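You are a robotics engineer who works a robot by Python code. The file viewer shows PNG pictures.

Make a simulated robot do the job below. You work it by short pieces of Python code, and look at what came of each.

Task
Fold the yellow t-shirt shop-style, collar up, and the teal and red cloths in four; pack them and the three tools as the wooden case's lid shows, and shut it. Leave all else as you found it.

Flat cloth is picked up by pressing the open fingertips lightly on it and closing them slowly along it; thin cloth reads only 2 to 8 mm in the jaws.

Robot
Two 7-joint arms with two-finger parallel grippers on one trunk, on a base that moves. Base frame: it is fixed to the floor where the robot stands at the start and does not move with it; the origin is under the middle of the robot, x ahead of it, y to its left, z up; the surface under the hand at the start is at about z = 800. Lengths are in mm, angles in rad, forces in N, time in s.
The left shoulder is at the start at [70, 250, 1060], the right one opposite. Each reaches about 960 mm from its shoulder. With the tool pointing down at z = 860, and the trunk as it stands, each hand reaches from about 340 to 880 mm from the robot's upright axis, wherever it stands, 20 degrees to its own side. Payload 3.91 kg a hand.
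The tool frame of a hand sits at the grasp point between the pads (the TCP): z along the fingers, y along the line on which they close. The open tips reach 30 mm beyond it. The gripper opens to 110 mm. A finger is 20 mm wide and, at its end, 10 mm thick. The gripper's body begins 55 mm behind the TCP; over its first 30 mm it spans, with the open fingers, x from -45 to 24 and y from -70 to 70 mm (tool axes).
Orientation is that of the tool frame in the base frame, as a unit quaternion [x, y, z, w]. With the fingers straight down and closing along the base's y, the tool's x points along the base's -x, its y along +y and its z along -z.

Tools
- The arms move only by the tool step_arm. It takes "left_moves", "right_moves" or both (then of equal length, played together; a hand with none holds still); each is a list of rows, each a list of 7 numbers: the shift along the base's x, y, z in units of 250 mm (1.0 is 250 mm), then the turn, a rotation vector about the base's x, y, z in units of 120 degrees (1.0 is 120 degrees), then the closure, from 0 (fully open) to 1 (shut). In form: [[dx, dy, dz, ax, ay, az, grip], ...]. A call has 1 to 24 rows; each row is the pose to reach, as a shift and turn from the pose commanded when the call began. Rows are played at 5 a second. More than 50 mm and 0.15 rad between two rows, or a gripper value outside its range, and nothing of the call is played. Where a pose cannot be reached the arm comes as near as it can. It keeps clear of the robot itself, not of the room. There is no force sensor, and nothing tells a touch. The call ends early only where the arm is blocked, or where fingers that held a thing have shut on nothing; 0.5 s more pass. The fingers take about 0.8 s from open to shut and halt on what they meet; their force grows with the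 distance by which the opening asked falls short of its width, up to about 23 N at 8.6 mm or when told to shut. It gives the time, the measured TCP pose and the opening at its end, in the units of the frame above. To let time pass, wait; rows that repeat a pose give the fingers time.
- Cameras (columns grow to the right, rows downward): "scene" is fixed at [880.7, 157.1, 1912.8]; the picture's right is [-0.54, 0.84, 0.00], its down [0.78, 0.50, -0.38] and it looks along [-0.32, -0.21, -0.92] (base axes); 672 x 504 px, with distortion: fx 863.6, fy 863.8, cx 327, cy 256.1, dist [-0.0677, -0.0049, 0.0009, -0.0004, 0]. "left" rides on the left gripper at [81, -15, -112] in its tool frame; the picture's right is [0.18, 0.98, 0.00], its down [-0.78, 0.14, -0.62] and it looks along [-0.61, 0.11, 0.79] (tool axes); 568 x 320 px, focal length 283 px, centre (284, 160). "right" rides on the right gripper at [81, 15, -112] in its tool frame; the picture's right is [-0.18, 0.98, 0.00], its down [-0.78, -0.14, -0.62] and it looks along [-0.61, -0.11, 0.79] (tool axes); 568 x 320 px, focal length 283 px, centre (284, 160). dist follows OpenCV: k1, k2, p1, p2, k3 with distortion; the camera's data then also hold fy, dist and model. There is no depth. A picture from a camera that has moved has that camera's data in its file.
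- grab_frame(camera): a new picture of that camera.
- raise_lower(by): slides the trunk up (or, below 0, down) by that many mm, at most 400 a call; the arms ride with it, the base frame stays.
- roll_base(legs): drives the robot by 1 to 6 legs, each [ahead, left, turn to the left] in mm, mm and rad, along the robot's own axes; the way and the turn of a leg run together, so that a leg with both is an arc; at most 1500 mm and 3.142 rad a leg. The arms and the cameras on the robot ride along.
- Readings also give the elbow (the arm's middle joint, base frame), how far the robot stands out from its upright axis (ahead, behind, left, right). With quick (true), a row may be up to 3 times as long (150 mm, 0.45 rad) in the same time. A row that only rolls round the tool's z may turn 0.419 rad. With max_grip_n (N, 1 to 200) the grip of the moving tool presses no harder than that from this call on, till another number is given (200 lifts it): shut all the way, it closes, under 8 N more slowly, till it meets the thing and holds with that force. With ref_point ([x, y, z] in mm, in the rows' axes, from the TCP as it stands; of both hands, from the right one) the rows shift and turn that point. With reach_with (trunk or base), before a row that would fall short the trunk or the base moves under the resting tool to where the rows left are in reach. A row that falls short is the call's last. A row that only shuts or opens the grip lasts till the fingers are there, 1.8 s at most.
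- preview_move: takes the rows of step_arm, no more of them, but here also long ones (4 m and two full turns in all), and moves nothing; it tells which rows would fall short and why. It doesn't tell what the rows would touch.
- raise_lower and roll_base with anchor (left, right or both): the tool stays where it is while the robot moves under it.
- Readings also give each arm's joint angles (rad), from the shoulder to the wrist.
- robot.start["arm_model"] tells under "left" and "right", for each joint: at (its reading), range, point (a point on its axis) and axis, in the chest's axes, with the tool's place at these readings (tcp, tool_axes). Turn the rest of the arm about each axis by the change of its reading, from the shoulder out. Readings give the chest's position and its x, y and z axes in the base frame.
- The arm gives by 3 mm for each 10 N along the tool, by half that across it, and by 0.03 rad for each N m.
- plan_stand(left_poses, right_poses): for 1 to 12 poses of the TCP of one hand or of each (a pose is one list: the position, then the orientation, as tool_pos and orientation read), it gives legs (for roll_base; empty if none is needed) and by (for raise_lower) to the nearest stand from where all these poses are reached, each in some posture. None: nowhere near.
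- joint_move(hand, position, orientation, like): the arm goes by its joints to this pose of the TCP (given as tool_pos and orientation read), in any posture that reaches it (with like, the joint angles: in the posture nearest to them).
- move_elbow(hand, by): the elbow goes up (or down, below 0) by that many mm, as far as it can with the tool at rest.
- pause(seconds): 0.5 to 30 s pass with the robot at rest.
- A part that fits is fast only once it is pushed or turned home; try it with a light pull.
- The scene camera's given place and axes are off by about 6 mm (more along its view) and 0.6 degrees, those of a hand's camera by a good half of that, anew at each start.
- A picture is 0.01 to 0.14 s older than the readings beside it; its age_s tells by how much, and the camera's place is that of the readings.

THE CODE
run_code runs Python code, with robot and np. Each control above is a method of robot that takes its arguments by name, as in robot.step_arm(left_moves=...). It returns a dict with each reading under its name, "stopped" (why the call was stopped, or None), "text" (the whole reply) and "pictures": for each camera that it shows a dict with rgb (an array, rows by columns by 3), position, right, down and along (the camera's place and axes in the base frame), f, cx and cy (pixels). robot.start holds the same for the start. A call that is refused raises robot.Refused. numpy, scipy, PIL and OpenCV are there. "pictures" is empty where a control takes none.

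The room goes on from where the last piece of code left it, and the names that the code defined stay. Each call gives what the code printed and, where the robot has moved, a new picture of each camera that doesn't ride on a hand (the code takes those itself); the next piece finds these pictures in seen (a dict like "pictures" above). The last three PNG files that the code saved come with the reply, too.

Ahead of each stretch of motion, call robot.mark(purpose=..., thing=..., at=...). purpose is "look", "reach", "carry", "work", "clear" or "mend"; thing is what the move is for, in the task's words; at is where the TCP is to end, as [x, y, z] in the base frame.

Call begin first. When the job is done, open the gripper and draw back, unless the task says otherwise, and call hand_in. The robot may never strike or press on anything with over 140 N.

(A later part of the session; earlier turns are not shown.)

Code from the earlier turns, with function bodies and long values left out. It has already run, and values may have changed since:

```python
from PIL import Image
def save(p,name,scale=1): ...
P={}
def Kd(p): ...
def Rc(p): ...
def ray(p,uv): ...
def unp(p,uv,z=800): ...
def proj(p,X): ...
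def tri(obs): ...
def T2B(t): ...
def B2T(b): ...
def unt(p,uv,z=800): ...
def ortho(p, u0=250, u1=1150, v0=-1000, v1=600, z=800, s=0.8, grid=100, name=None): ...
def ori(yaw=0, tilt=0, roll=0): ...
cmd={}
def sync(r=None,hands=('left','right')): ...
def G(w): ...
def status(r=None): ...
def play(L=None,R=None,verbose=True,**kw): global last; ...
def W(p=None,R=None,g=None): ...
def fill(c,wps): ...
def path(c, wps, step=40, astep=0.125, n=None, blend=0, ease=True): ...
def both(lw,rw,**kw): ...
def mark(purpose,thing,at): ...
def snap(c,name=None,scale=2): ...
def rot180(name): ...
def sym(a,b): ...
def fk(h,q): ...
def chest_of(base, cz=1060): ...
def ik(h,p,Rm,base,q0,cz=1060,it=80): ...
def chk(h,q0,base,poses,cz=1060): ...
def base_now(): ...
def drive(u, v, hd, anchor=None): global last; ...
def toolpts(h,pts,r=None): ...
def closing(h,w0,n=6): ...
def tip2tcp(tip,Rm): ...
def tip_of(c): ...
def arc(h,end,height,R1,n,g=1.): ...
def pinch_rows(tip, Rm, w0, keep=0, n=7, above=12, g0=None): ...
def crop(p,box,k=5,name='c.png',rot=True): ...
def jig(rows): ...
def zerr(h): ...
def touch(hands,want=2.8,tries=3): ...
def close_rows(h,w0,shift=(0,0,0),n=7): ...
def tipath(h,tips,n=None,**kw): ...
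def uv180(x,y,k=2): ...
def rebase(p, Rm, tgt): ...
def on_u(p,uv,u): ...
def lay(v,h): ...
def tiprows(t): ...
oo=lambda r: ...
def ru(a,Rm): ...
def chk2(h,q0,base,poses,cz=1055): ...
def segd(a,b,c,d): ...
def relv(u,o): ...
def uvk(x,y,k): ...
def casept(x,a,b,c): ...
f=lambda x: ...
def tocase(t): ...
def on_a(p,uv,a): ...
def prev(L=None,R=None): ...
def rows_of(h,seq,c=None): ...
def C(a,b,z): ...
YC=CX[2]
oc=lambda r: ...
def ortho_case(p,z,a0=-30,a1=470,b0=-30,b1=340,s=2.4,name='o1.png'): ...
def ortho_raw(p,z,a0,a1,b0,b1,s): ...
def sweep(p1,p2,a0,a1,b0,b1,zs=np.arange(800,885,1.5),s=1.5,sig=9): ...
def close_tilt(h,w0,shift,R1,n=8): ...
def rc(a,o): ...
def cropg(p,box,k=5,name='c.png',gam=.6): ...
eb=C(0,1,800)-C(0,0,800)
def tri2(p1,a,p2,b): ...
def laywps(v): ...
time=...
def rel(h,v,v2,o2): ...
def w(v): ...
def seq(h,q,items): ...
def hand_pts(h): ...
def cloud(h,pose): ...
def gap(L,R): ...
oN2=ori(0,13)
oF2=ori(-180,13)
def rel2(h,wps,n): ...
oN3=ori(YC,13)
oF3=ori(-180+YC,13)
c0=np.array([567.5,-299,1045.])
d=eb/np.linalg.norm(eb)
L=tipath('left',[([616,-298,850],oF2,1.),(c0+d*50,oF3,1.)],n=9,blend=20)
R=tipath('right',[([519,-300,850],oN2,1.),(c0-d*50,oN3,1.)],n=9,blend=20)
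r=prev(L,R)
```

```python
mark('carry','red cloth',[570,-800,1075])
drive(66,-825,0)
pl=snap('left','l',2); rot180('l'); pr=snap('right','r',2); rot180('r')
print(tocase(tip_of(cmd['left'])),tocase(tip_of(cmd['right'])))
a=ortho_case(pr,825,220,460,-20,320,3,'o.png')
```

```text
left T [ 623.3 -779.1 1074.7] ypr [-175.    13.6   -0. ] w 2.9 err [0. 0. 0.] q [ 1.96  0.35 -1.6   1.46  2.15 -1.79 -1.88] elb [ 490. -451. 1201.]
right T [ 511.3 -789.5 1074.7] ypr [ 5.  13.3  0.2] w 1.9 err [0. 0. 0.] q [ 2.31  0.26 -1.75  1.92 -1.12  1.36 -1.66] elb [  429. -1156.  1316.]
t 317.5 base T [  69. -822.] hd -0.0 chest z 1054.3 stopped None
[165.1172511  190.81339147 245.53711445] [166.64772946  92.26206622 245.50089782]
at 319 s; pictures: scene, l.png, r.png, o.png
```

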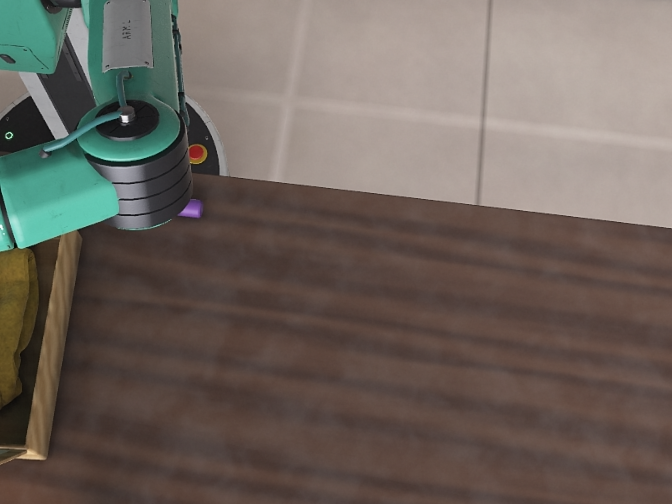

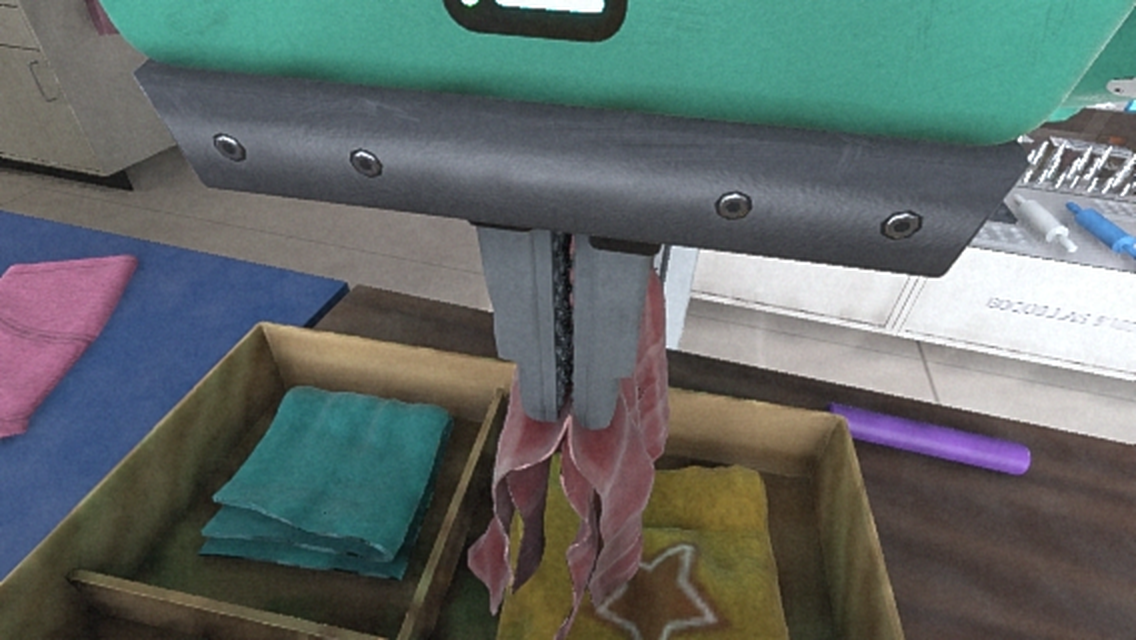

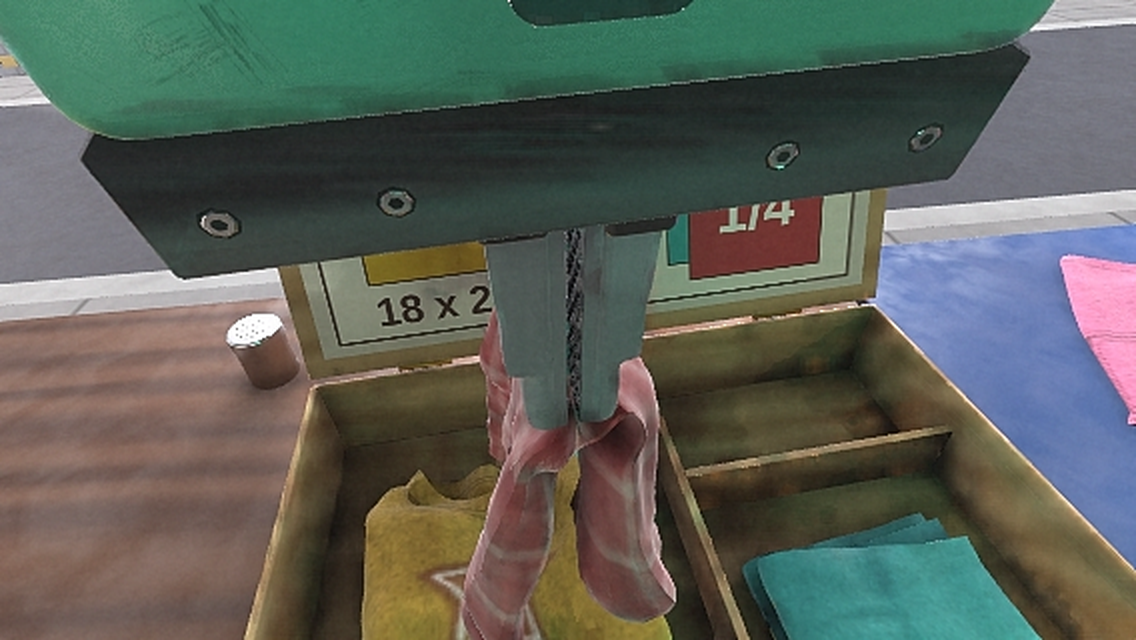

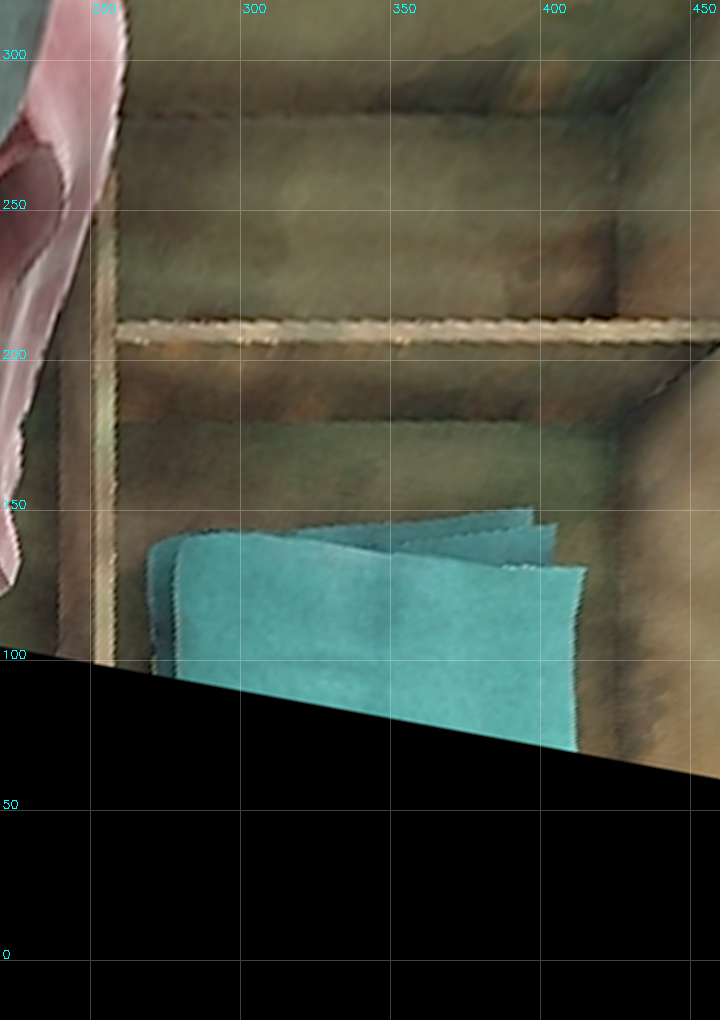

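```python
tl=tocase(tip_of(cmd['left']));trr=tocase(tip_of(cmd['right']))
for nm,p,uvs in (('L',pl,[(497,612),(470,555),(520,595),(562,638),(597,607),(640,565)]),('R',pr,[(670,612),(595,560),(470,630),(520,638)])):
    for uv in uvs:
        print(nm,uv,[np.round(tocase(unt(p,uv180(uv[0],uv[1],2),z))[:2]-[tl[0],0]) for z in (915,930,945)])
```

```text
L (497, 612) [array([ 23., 198.]), array([ 21., 204.]), array([ 18., 210.])]
L (470, 555) [array([ 42., 175.]), array([ 39., 183.]), array([ 35., 191.])]
L (520, 595) [array([ 15., 189.]), array([ 13., 195.]), array([ 11., 202.])]
L (562, 638) [array([ -6., 202.]), array([ -7., 208.]), array([ -7., 214.])]
L (597, 607) [array([-19., 187.]), array([-18., 194.]), array([-18., 201.])]
L (640, 565) [array([-35., 164.]), array([-34., 172.]), array([-33., 181.])]
R (670, 612) [array([36., 83.]), array([32., 77.]), array([29., 71.])]
R (595, 560) [array([  9., 112.]), array([  7., 104.]), array([ 6., 96.])]
R (470, 630) [array([-49.,  92.]), array([-47.,  85.]), array([-45.,  78.])]
R (520, 638) [array([-28.,  85.]), array([-28.,  79.]), array([-27.,  72.])]
at 319 s; pictures: none, as the robot has not moved
```

```python
bN,bF=40,139
def pair(wps,n,**kw):
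    L=tipath('left',[(C(a,bF,z),rc(r_,oF3),1.) for a,z,r_ in wps],n=n,**kw)
    R=tipath('right',[(C(a,bN,z),rc(r_,oN3),1.) for a,z,r_ in wps],n=n,**kw)
    return L,R
L,R=pair([(440,1025,-25)],10)
print(gap(L,R))
r=prev(L,R)
if 'every row is in reach' in r['text']:
    mark('carry','red cloth',L[-1][0])
    play(L,R); time.sleep(.6)
    pl=snap('left','l',2); rot180('l'); pr=snap('right','r',2); rot180('r')
```

```text
[31, 31, 30, 30, 30, 30, 30, 30, 29, 29]
every row is in reach
left T [  591.5 -1043.4  1052.1] ypr [178.8  11.9  25.6] w 2.9 err [-0.1  1.5  0.6] q [ 1.84 -0.05 -1.48  1.26  2.1  -1.33 -1.79] elb [ 521. -610. 1162.]
right T [  479.4 -1052.1  1051.2] ypr [ 10.1  12.  -25.8] w 1.9 err [-0.1  1.5 -0.3] q [ 2.47  0.75 -1.98  2.32 -1.28  1.71 -1.89] elb [  335. -1328.  1288.]
t 322.8 base T [  69. -816.] hd 0.2 chest z 1054.0 stopped None
at 324 s; pictures: scene, l.png, r.png
```

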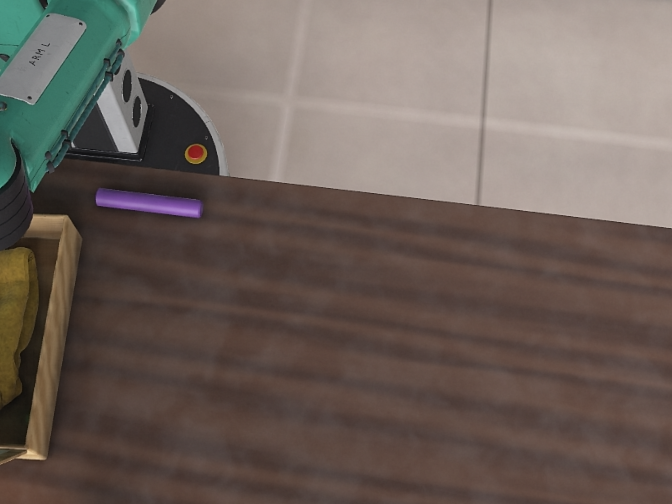

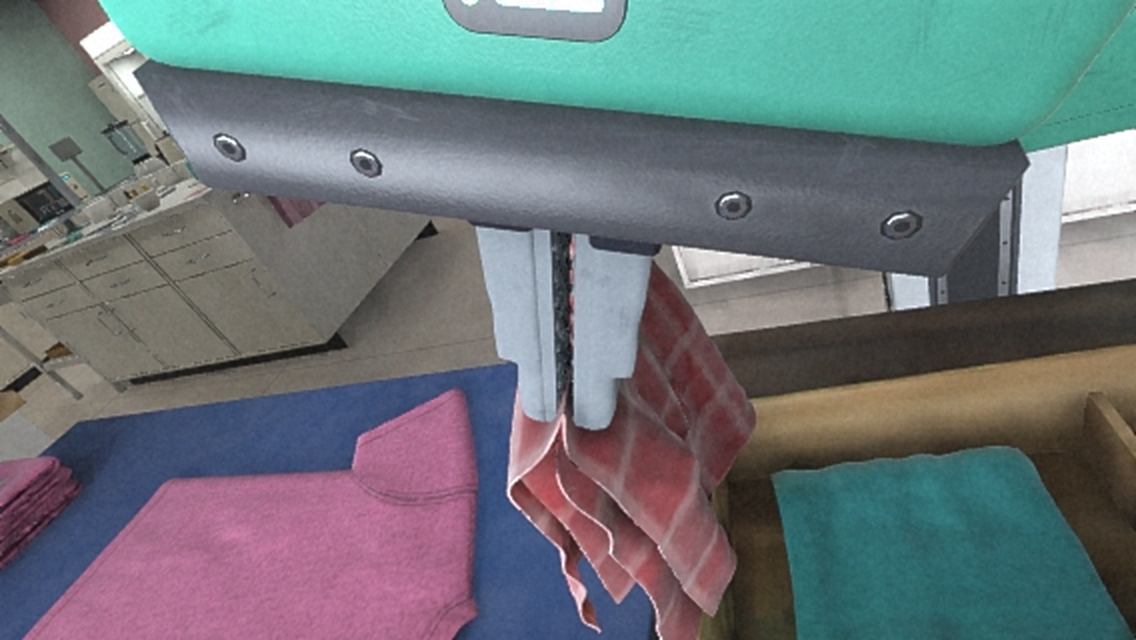

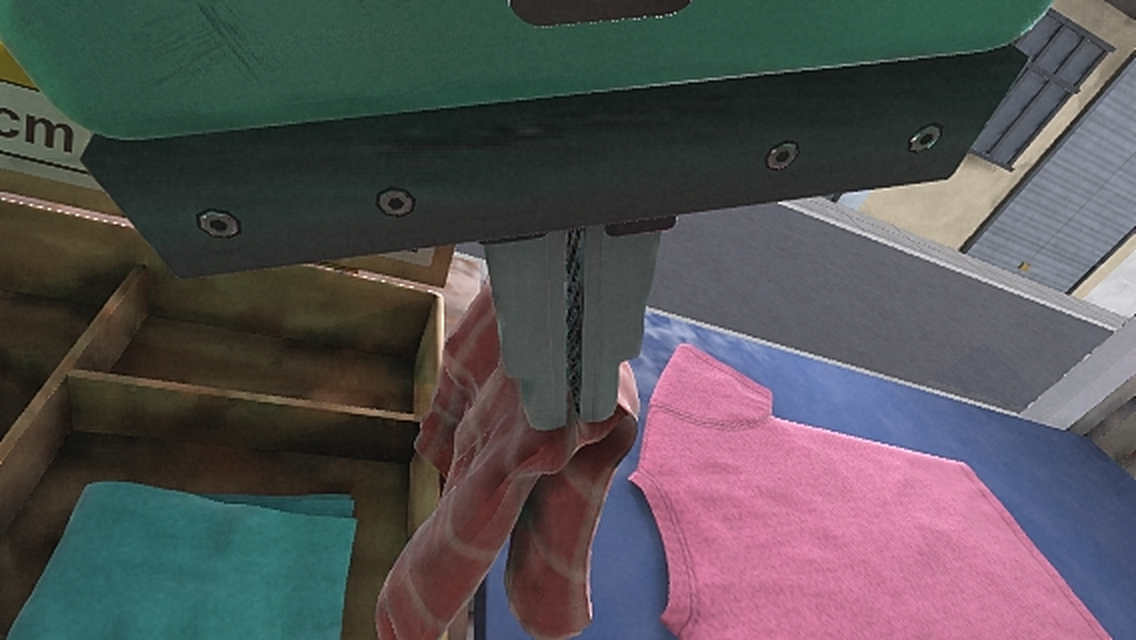

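```python
for nm,p,uvs in (('L',pl,[(598,630),(620,602),(712,615),(735,565),(755,420)]),('R',pr,[(380,605),(420,440),(510,590),(590,620)])):
    for uv in uvs:
        print(nm,uv,[np.round(tocase(unt(p,uv180(uv[0],uv[1],2),z))[:2]) for z in (895,910,925)])
print('rim corner',tocase(unt(pr,uv180(442,292,2),875)),'div',tocase(unt(pr,uv180(72,372,2),845)),tocase(unt(pr,uv180(415,417,2),845)))
print('teal',[np.round(tocase(unt(pl,uv180(x,y,2),826))[:2]) for x,y in ((773,473),(1020,450))],[np.round(tocase(unt(pr,uv180(x,y,2),826))[:2]) for x,y in ((90,484),(355,519))])
```

```text
L (598, 630) [array([478., 144.]), array([472., 151.]), array([465., 157.])]
L (620, 602) [array([470., 132.]), array([464., 140.]), array([458., 147.])]
L (712, 615) [array([430., 138.]), array([426., 145.]), array([423., 152.])]
L (735, 565) [array([420., 117.]), array([417., 126.]), array([414., 134.])]
L (755, 420) [array([405.,  38.]), array([403.,  52.]), array([401.,  65.])]
R (380, 605) [array([412.,  45.]), array([409.,  37.]), array([407.,  30.])]
R (420, 440) [array([425., 131.]), array([422., 117.]), array([419., 104.])]
R (510, 590) [array([467.,  52.]), array([461.,  44.]), array([455.,  36.])]
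R (590, 620) [array([503.,  39.]), array([495.,  32.]), array([486.,  25.])]
rim corner [443.20191718 297.81469118  75.        ] div [250.2930332  191.49969441  45.        ] [432.7592484  192.88173837  45.        ]
teal [array([406.,  19.]), array([281.,  20.])] [array([278., 137.]), array([406., 128.])]
at 324 s; pictures: none, as the robot has not moved
```

```python
L,R=pair([(447,950,-25),(400,908,-28),(335,868,-30),(288,842,-30)],12,blend=15)
print(gap(L,R))
r=prev(L,R)
if 'every row is in reach' in r['text']:
    mark('carry','red cloth',L[-1][0])
    play(L,R)
    pl=snap('left','l',2); rot180('l'); pr=snap('right','r',2); rot180('r')
```

```text
[29, 29, 29, 29, 29, 29, 29, 29, 29, 29, 29, 29]
every row is in reach
left T [ 579.7 -889.2  867.4] ypr [177.8  11.2  30.9] w 2.9 err [0.  1.9 0.1] q [ 1.59  0.39 -1.65  1.75  1.91 -1.02 -1.87] elb [ 514. -436. 1058.]
right T [ 467.8 -897.5  867.6] ypr [ 10.9  11.3 -30.9] w 1.9 err [0.3 2.2 0.3] q [ 2.06  0.14 -2.05  2.22 -1.48  1.54 -1.35] elb [  495. -1107.  1233.]
t 327.7 base T [  69. -816.] hd 0.2 chest z 1053.7 stopped None
at 328 s; pictures: scene, l.png, r.png
```

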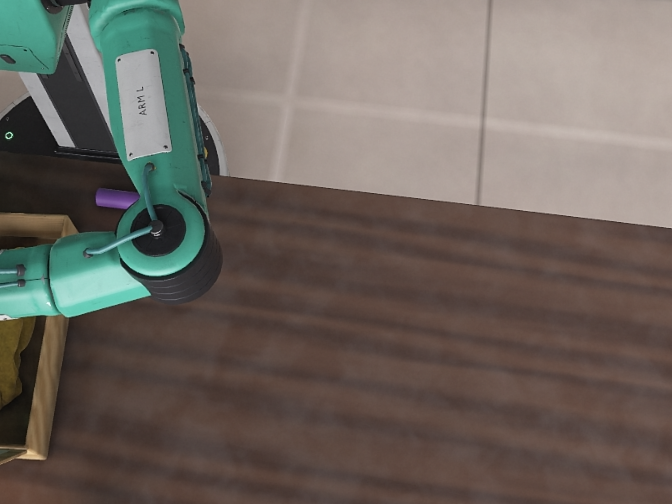

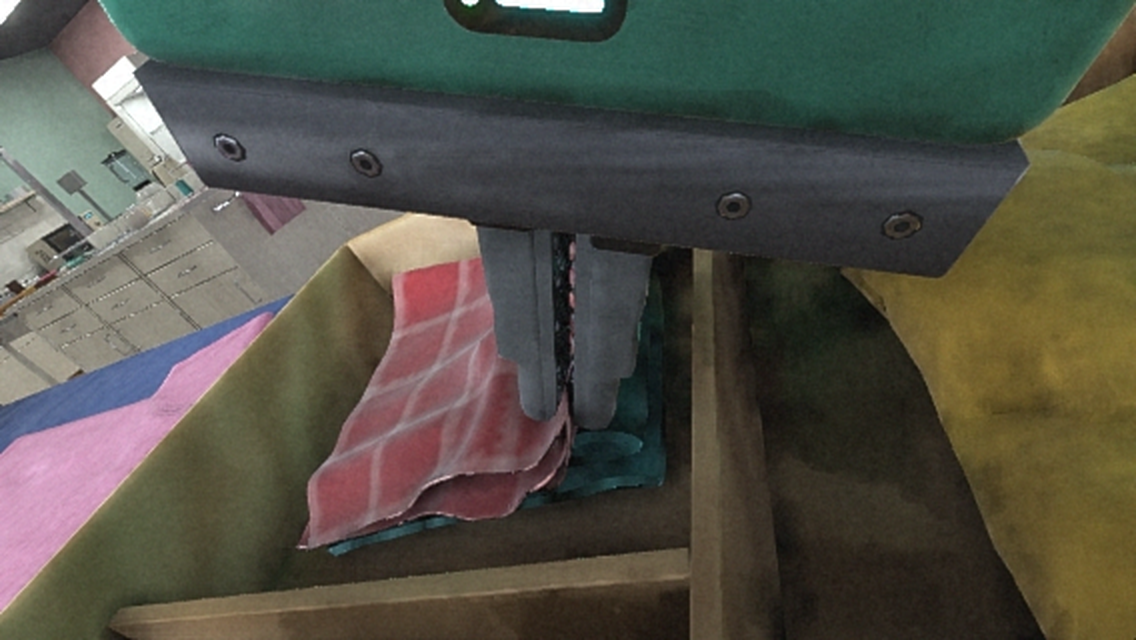

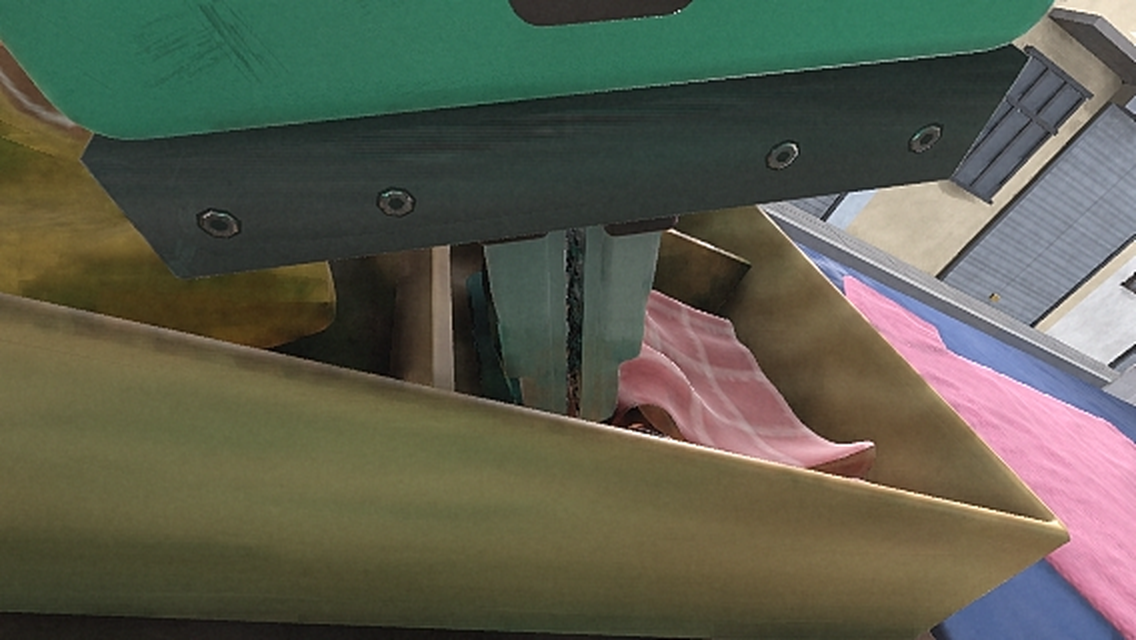

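```python
def rel3(b,o):
    return tiprows([(C(281,b,840),rc(-27,o),1.),(C(280,b,841),rc(-23,o),G(10)),(C(279,b,846),rc(-20,o),G(22)),(C(273,b,868),rc(-17,o),G(26))])
L=rel3(bF,oF3);R=rel3(bN,oN3)
L+=path(L[-1],[W(tip2tcp(C(268,bF+10,915),oF3),oF3,G(30)),W(tip2tcp(C(250,bF+25,975),ori(-180+YC,5)),ori(-180+YC,5),G(40))],n=6,blend=15)
R+=path(R[-1],[W(tip2tcp(C(272,bN,915),oN3),oN3,G(30)),W(tip2tcp(C(290,bN-10,975),ori(YC,0)),ori(YC,0),G(40))],n=6,blend=15)
print(gap(L,R))
r=prev(L,R)
if 'every row is in reach' in r['text'] and min(gap(L,R))>12:
    mark('clear','red cloth',L[-1][0])
    play(L,R)
    pl=snap('left','l',2); rot180('l'); pr=snap('right','r',2); rot180('r')
    ortho_case(pl,835,-10,460,-20,230,2.4,'o.png')
```

```text
[29, 29, 29, 29, 31, 35, 38, 34, 26, 20]
every row is in reach
left T [ 598.8 -864.5 1004.4] ypr [-1.754e+02  5.100e+00 -1.000e-01] w 40.3 err [ 0.2  1.7 -0.5] q [ 1.96  0.2  -1.69  1.56  2.03 -1.55 -1.74] elb [ 504. -508. 1201.]
right T [ 465.7 -913.9 1004.5] ypr [4.5 0.  0.1] w 41.0 err [ 0.2  2.7 -0.5] q [ 2.14  0.61 -1.74  2.2  -1.1   1.44 -1.69] elb [  428. -1281.  1235.]
t 331.1 base T [  69. -816.] hd 0.2 chest z 1054.0 stopped None
at 331 s; pictures: scene, l.png, r.png, o.png
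```

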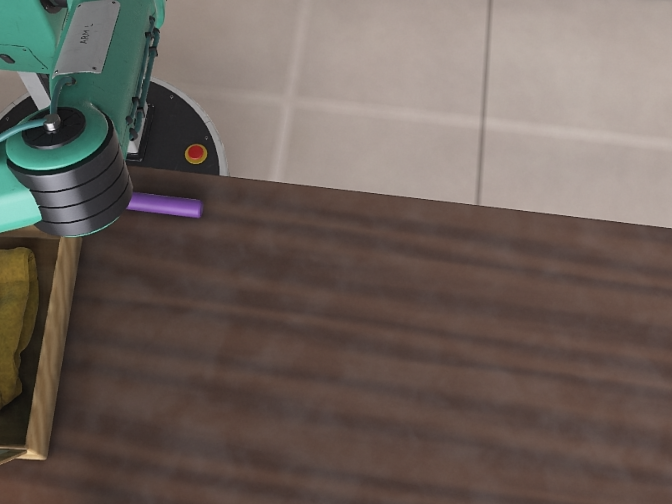

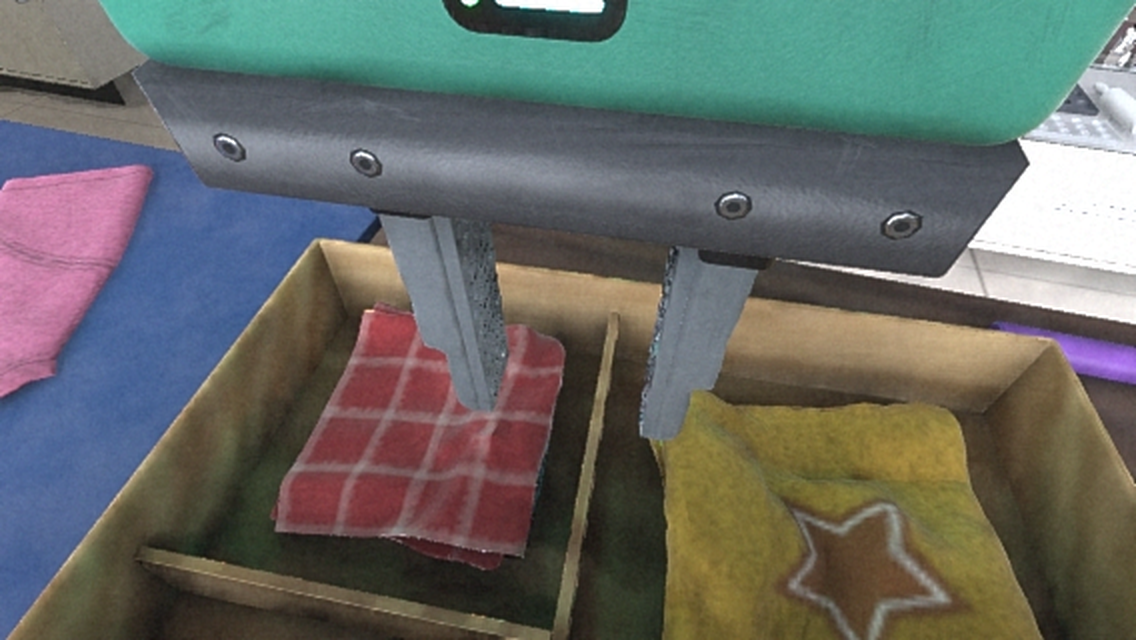

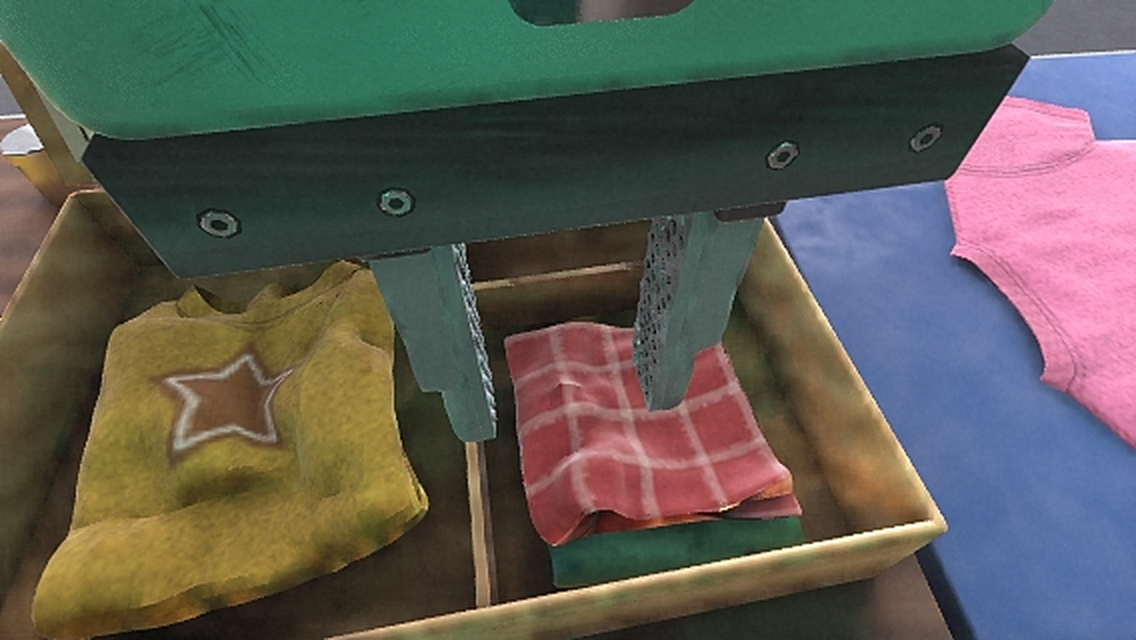

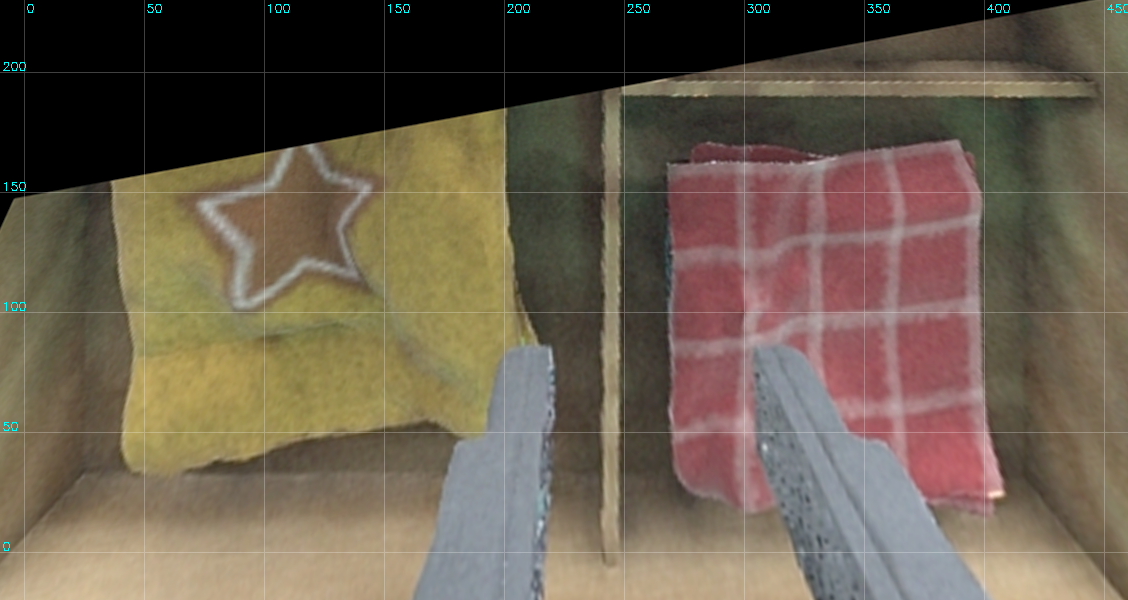

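```python
crop(pr,(0,110,240,320),k=5,name='c.png')
print(list(P.keys()))
```

```text
['scene0', 'left0', 'right0', 'r1', 'r2', 'l1', 's1', 'l2', 'r3', 'l3', 'r4', 'r5', 'l4', 'r6', 'r7', 'l5', 's2', 'sa', 'r5b', 'r8', 'redmess', 's', 'r', 'l']
at 331 s; pictures: c.png
```

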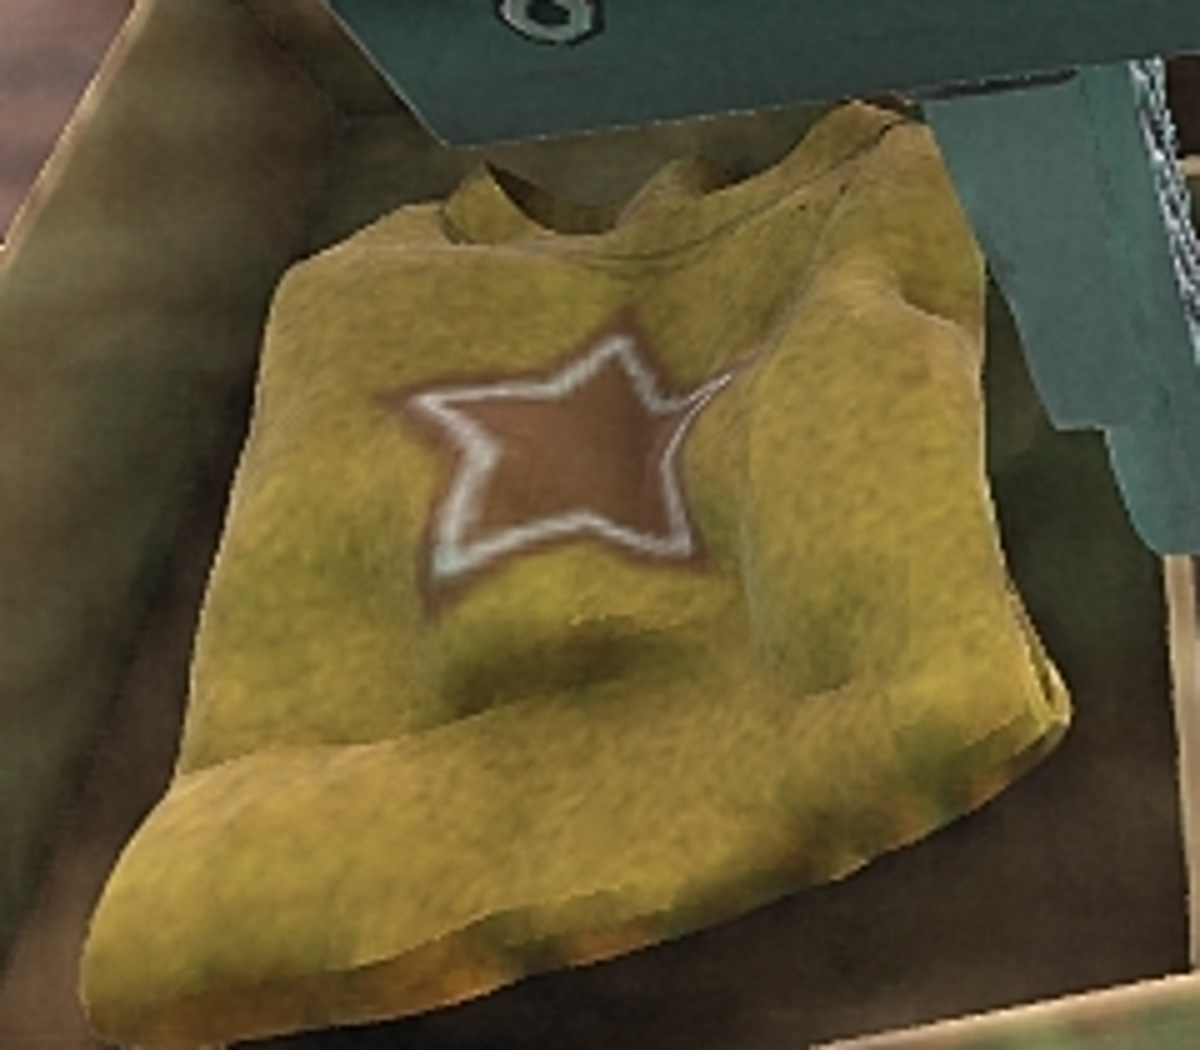

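```python
ims=[ortho(P[k],250,1000,-700,300,z=803,s=0.7,grid=100) for k in ('scene0','left0','right0','r1')]
Image.fromarray(np.vstack([np.hstack(ims[:2]),np.hstack(ims[2:])])).save('o.png')
import glob,os
print(sorted(glob.glob('*.png'),key=os.path.getmtime))
```

```text
['scene0.png', 'left0.png', 'right0.png', 'o_scene.png', 'o_left.png', 'o_right.png', 'r1.png', 'r2.png', 'l1.png', 'l2.png', 'r3.png', 'r4.png', 'r5.png', 'r7.png', 'l3.png', 'r8.png', 'c2.png', 'r5b.png', 'l5.png', 'o1.png', 'sa.png', 'l4.png', 'r6.png', 'o2.png', 's.png', 'z.png', 'l.png', 'r.png', 'c.png', 'o.png']
at 331 s; pictures: o.png
```

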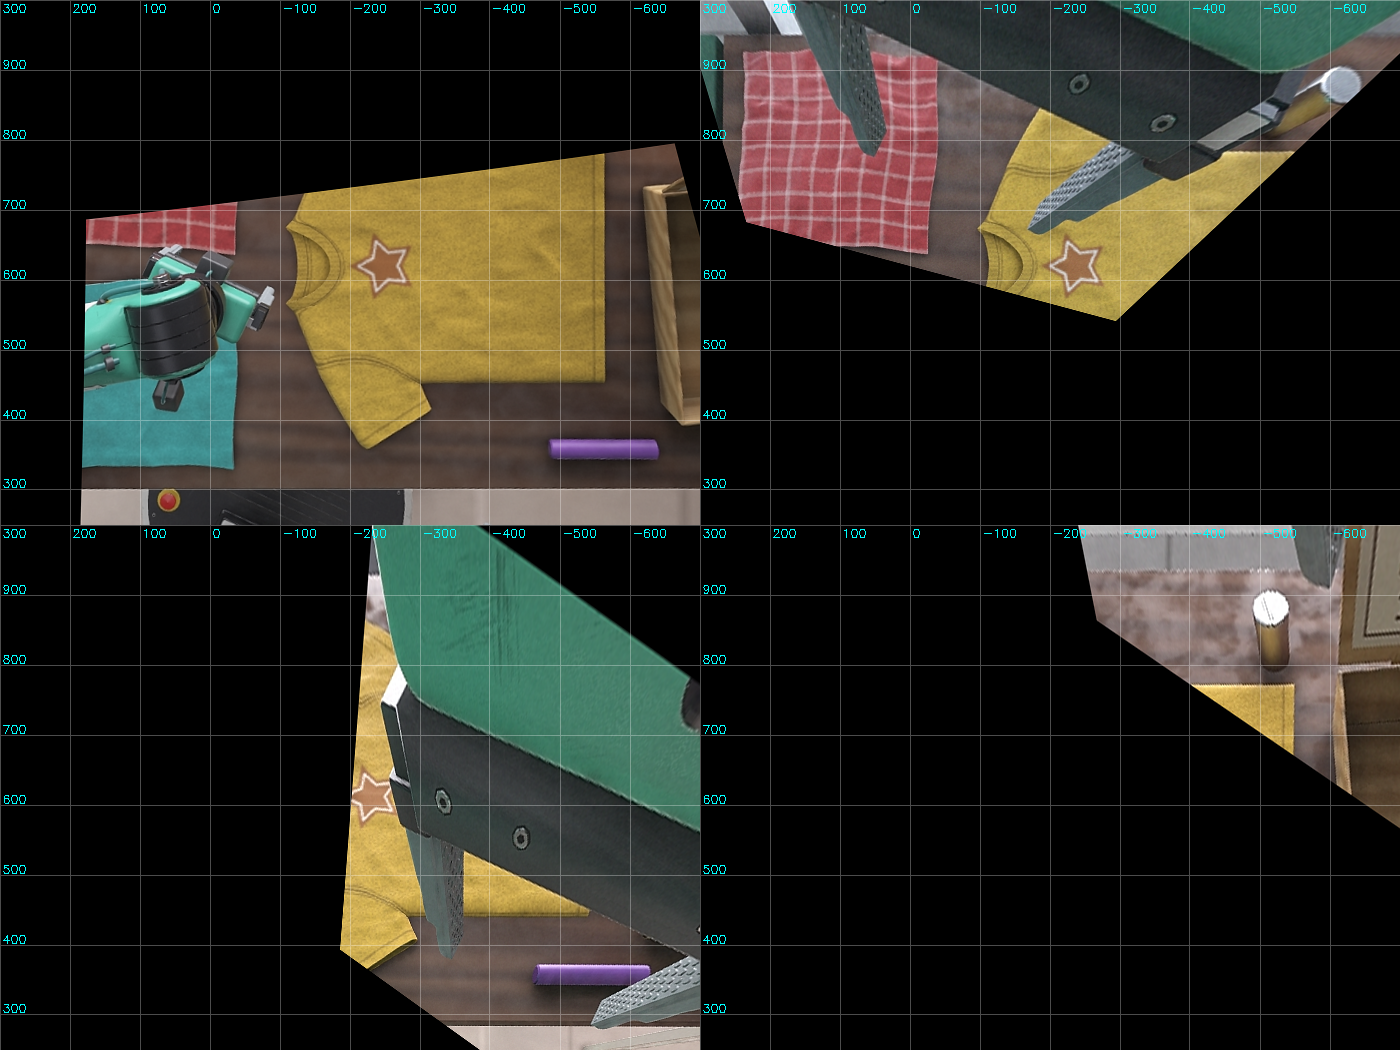

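```python
def oSL(roll=0): return rc(-11,ori(-90+YC,0,roll))
def oSR(roll=0): return rc(16,ori(-90+YC,0,roll))
L=tipath('left',[(C(130,130,965),ori(-140,5),G(36)),(C(62,52,895),oSL(-5),G(36))],n=14,blend=30)
R=tipath('right',[(C(275,45,965),ori(-40,-8),G(36)),(C(193,66,895),oSR(0),G(36))],n=14,blend=30)
print(gap(L,R))
r=prev(L,R)
if 'every row is in reach' in r['text'] and min(gap(L,R))>12:
    mark('reach','yellow t-shirt',L[-1][0])
    play(L,R)
    pl2=snap('left','l',2); rot180('l'); pr2=snap('right','r',2); rot180('r')
```

```text
[19, 9, 6, 17, 26, 44, 47, 50, 45, 34, 27, 26, 31, 33]
every row is in reach
at 331 s; pictures: scene
```

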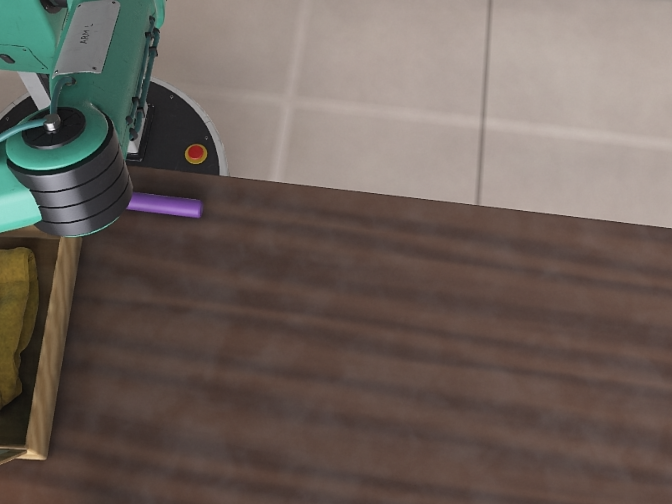

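```python
L=tipath('left',[(C(150,175,975),ori(-165,8),G(36)),(C(80,110,950),ori(-120,8),G(36)),(C(62,52,895),oSL(-5),G(36))],n=15,blend=30)
R=tipath('right',[(C(305,25,975),ori(-15,0),G(36)),(C(270,45,955),ori(-55,-10),G(36)),(C(193,66,895),oSR(0),G(36))],n=15,blend=20)
print(gap(L,R))
r=prev(L,R)
if 'every row is in reach' in r['text'] and min(gap(L,R))>12:
    mark('reach','yellow t-shirt',L[-1][0])
    play(L,R)
    pl2=snap('left','l',2); rot180('l'); pr2=snap('right','r',2); rot180('r')
```

```text
[34, 43, 64, 68, 69, 76, 82, 84, 87, 81, 62, 47, 38, 34, 33]
every row is in reach
left T [ 472.3 -679.4  924.4] ypr [-85.8  11.1  -5. ] w 37.3 err [0.3 2.3 0.1] q [ 2.08  0.81 -1.96  2.28  1.95 -1.17 -0.17] elb [ 391. -292. 1189.]
right T [ 495.2 -823.   924. ] ypr [-85.6 -15.9  -0.1] w 34.9 err [0.6 2.4 0.2] q [ 2.15  0.42 -2.02  2.13 -1.15  0.88 -0.16] elb [  456. -1215.  1251.]
t 335.3 base T [  69. -816.] hd 0.2 chest z 1054.0 stopped None
at 335 s; pictures: scene, l.png, r.png
```

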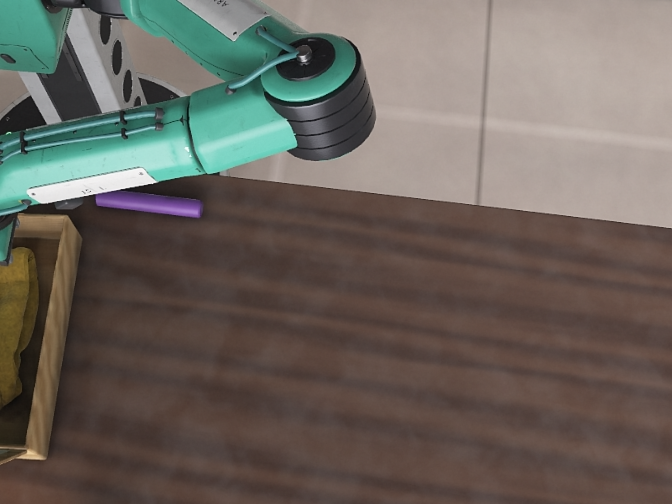

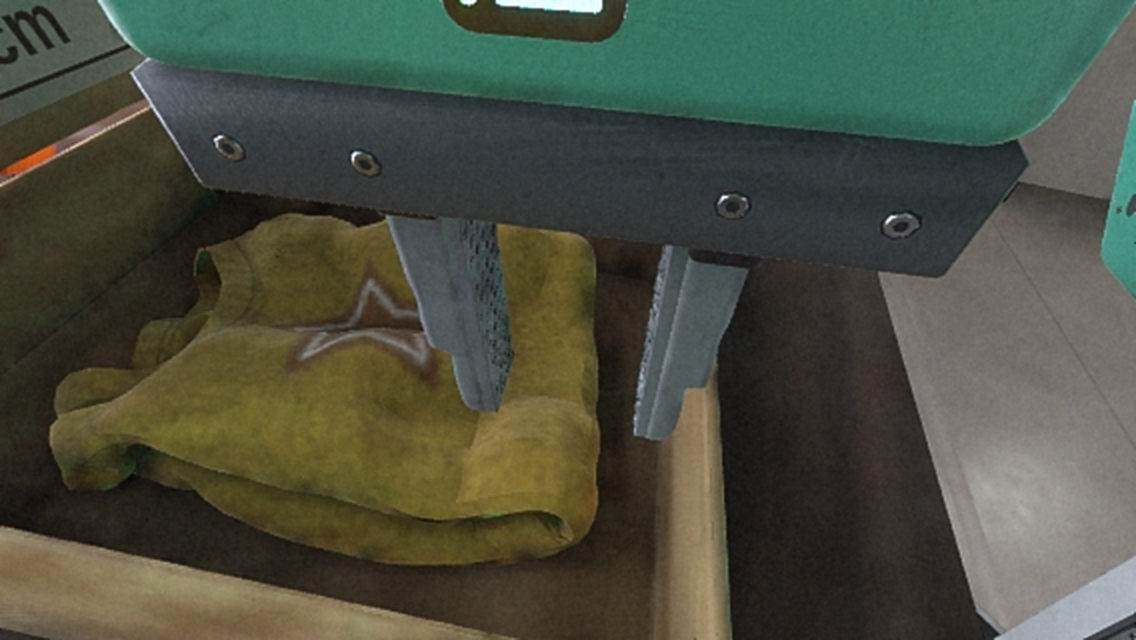

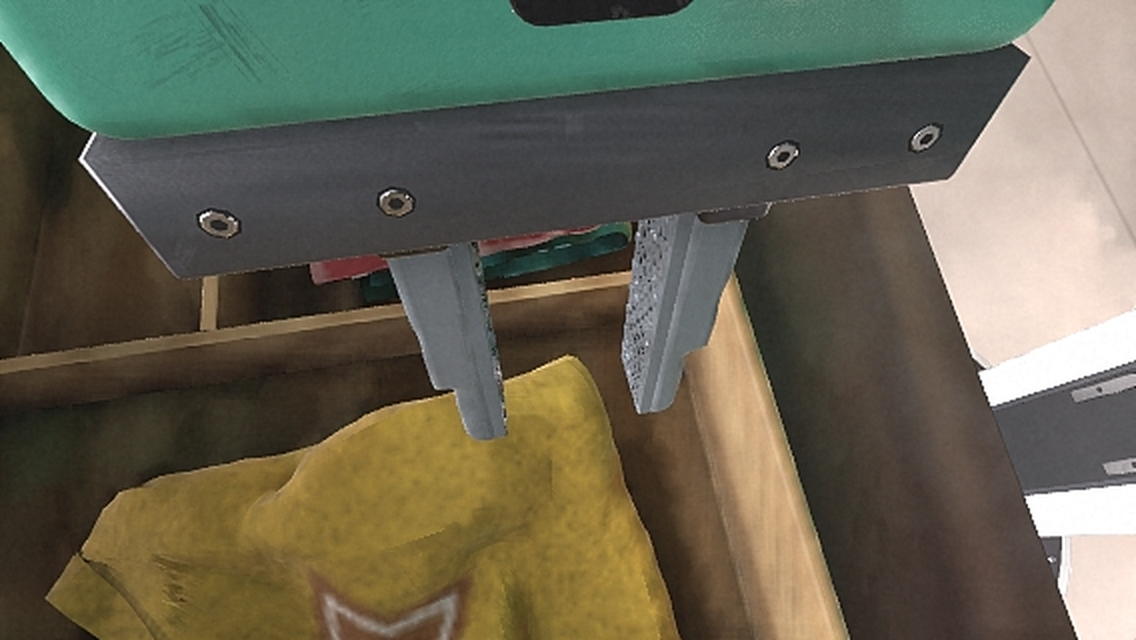

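```python
def cs(p,uv,zs): return [tuple(np.round(tocase(unt(p,uv180(uv[0],uv[1],2),z))[:2]).astype(int).tolist()) for z in zs]
print('L crease',[cs(pl2,uv,(815,828,840)) for uv in [(575,543),(597,500),(599,440),(595,260),(460,502)]])
print('L side',[cs(pl2,uv,(810,825)) for uv in [(500,562),(400,563),(200,495),(70,488)]])
print('L wall floor',[cs(pl2,uv,(806,)) for uv in [(657,450),(653,630)]],'rim',[cs(pl2,uv,(875,)) for uv in [(716,450),(723,450),(724,630),(731,630)]])
print('R crease',[cs(pr2,uv,(815,828,840)) for uv in [(572,357),(600,400),(622,470),(650,540),(678,635)]])
print('R wall floor',[cs(pr2,uv,(806,)) for uv in [(692,420),(752,630)]],'rim',[cs(pr2,uv,(875,)) for uv in [(770,400),(777,400),(845,635)]])
print('R div',[cs(pr2,uv,(845,)) for uv in [(210,330),(600,278),(600,287)]])
```

```text
L crease [[(59, 39), (53, 40), (47, 41)], [(79, 33), (71, 34), (64, 35)], [(109, 36), (99, 37), (90, 38)], [(243, 53), (225, 53), (208, 53)], [(66, 86), (59, 84), (53, 82)]]
L side [[(49, 66), (42, 65)], [(41, 101), (35, 97)], [(50, 183), (43, 174)], [(43, 229), (36, 216)]]
L wall floor [[(116, 8)], [(38, 7)]] rim [[(68, 3)], [(69, 1)], [(14, 3)], [(15, 2)]]
R crease [[(228, 54), (223, 56), (219, 57)], [(206, 46), (203, 48), (201, 49)], [(176, 42), (175, 45), (173, 47)], [(148, 37), (148, 40), (148, 42)], [(114, 34), (116, 37), (118, 39)]]
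R wall floor [[(193, 6)], [(109, 3)]] rim [[(183, 0)], [(183, -3)], [(114, -1)]]
R div [[(250, 193)], [(250, 40)], [(246, 41)]]
at 335 s; pictures: none, as the robot has not moved
```

```python
mark('reach','yellow t-shirt',tip2tcp(C(65,50,815),oSL(-2)))
L=tipath('left',[(C(65,50,860),oSL(-3),G(36)),(C(65,50,817),oSL(-2),G(36))],n=4)
R=tipath('right',[(C(200,64,860),oSR(3),G(36)),(C(200,63,815),oSR(8),G(36))],n=4)
print(gap(L,R))
play(L,R,verbose=False)
print(zerr('left'),zerr('right'))
touch(['left','right'],want=2.6,tries=4)
status()
pl3=snap('left','l',2); rot180('l'); pr3=snap('right','r',2); rot180('r')
```

```text
[34, 36, 37, 36]
-0.33087608070559327 0.14279710423750203
touch {'left': (843.1, np.float64(2.8)), 'right': (838.7, np.float64(1.6))}
left T [ 469.4 -683.   843.1] ypr [-85.5  11.1  -1.7] w 37.1 err [0.7 2.  2.8] q [ 1.96  0.77 -2.08  2.33  1.66 -1.02 -0.03] elb [ 417. -304. 1159.]
right T [ 488.  -830.7  838.7] ypr [-85.8 -16.2   7.6] w 35.0 err [-0.   2.1  1.6] q [ 2.11  0.33 -2.22  2.23 -1.62  0.65  0.21] elb [  473. -1183.  1242.]
t 337.9 base T [  69. -816.] hd 0.2 chest z 1053.9 stopped None
at 339 s; pictures: scene, l.png, r.png
```

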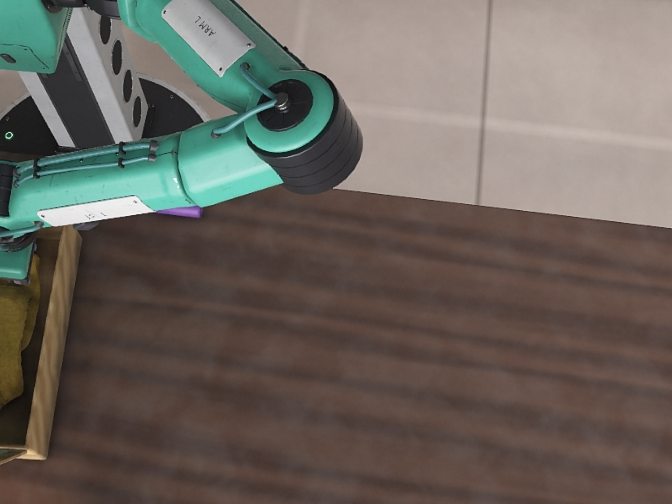

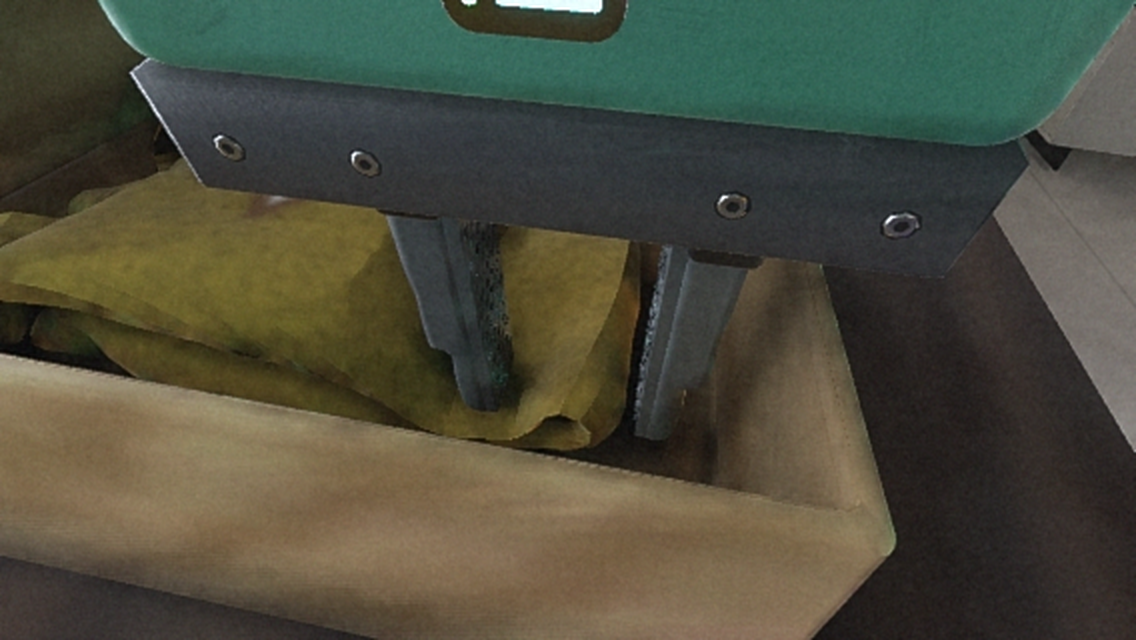

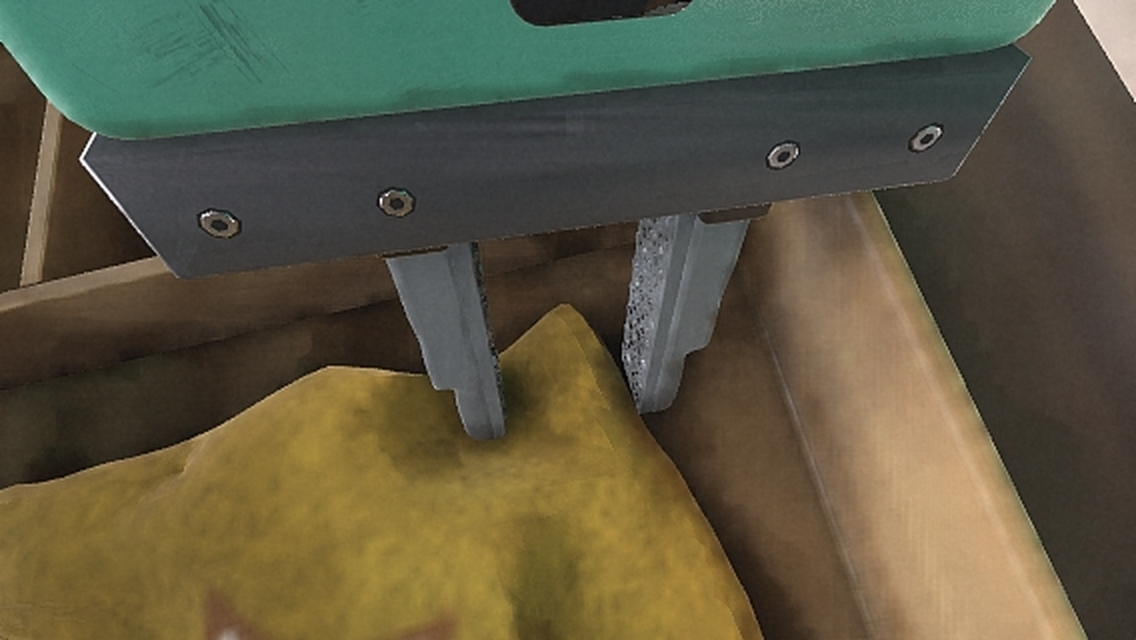

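```python
mark('work','yellow t-shirt',cmd['left'][0])
d=eb/np.linalg.norm(eb)
tl=tip_of(cmd['left']);tr_=tip_of(cmd['right'])
L=tiprows([(tl+d*5+[0,0,-1],oSL(2),G(36)),(tl+d*11+[0,0,-2.5],oSL(7),G(36))]+[(tl+d*(11+1.2*(i+1))+[0,0,-2.5+.2*i],oSL(7),G(w)) for i,w in enumerate(np.linspace(36,0,8)[1:])])
R=tiprows([(tr_+d*1.2+[0,0,-.7],oSR(8),G(36)),(tr_+d*2.4+[0,0,-1.2],oSR(8),G(36))]+[(tr_+d*(2.4+1.2*(i+1))+[0,0,-1.2],oSR(8),G(w)) for i,w in enumerate(np.linspace(36,0,8)[1:])])
L+=[L[-1]];R+=[R[-1]]
play(L,R)
pl3=snap('left','l',2); rot180('l'); pr3=snap('right','r',2); rot180('r')
```

```text
left T [ 482.5 -682.7  842. ] ypr [-85.7  10.9   7.3] w 8.3 err [-0.9  1.2  3.2] q [ 1.97  0.76 -2.1   2.37  1.44 -1.02  0.11] elb [ 417. -305. 1162.]
right T [ 498.5 -829.8  838.5] ypr [-85.6 -16.1   7.8] w 8.0 err [-0.2  2.2  2.6] q [ 2.1   0.33 -2.22  2.2  -1.59  0.66  0.17] elb [  475. -1184.  1239.]
t 341.4 base T [  69. -816.] hd 0.2 chest z 1053.9 stopped None
at 341 s; pictures: scene, l.png, r.png
```

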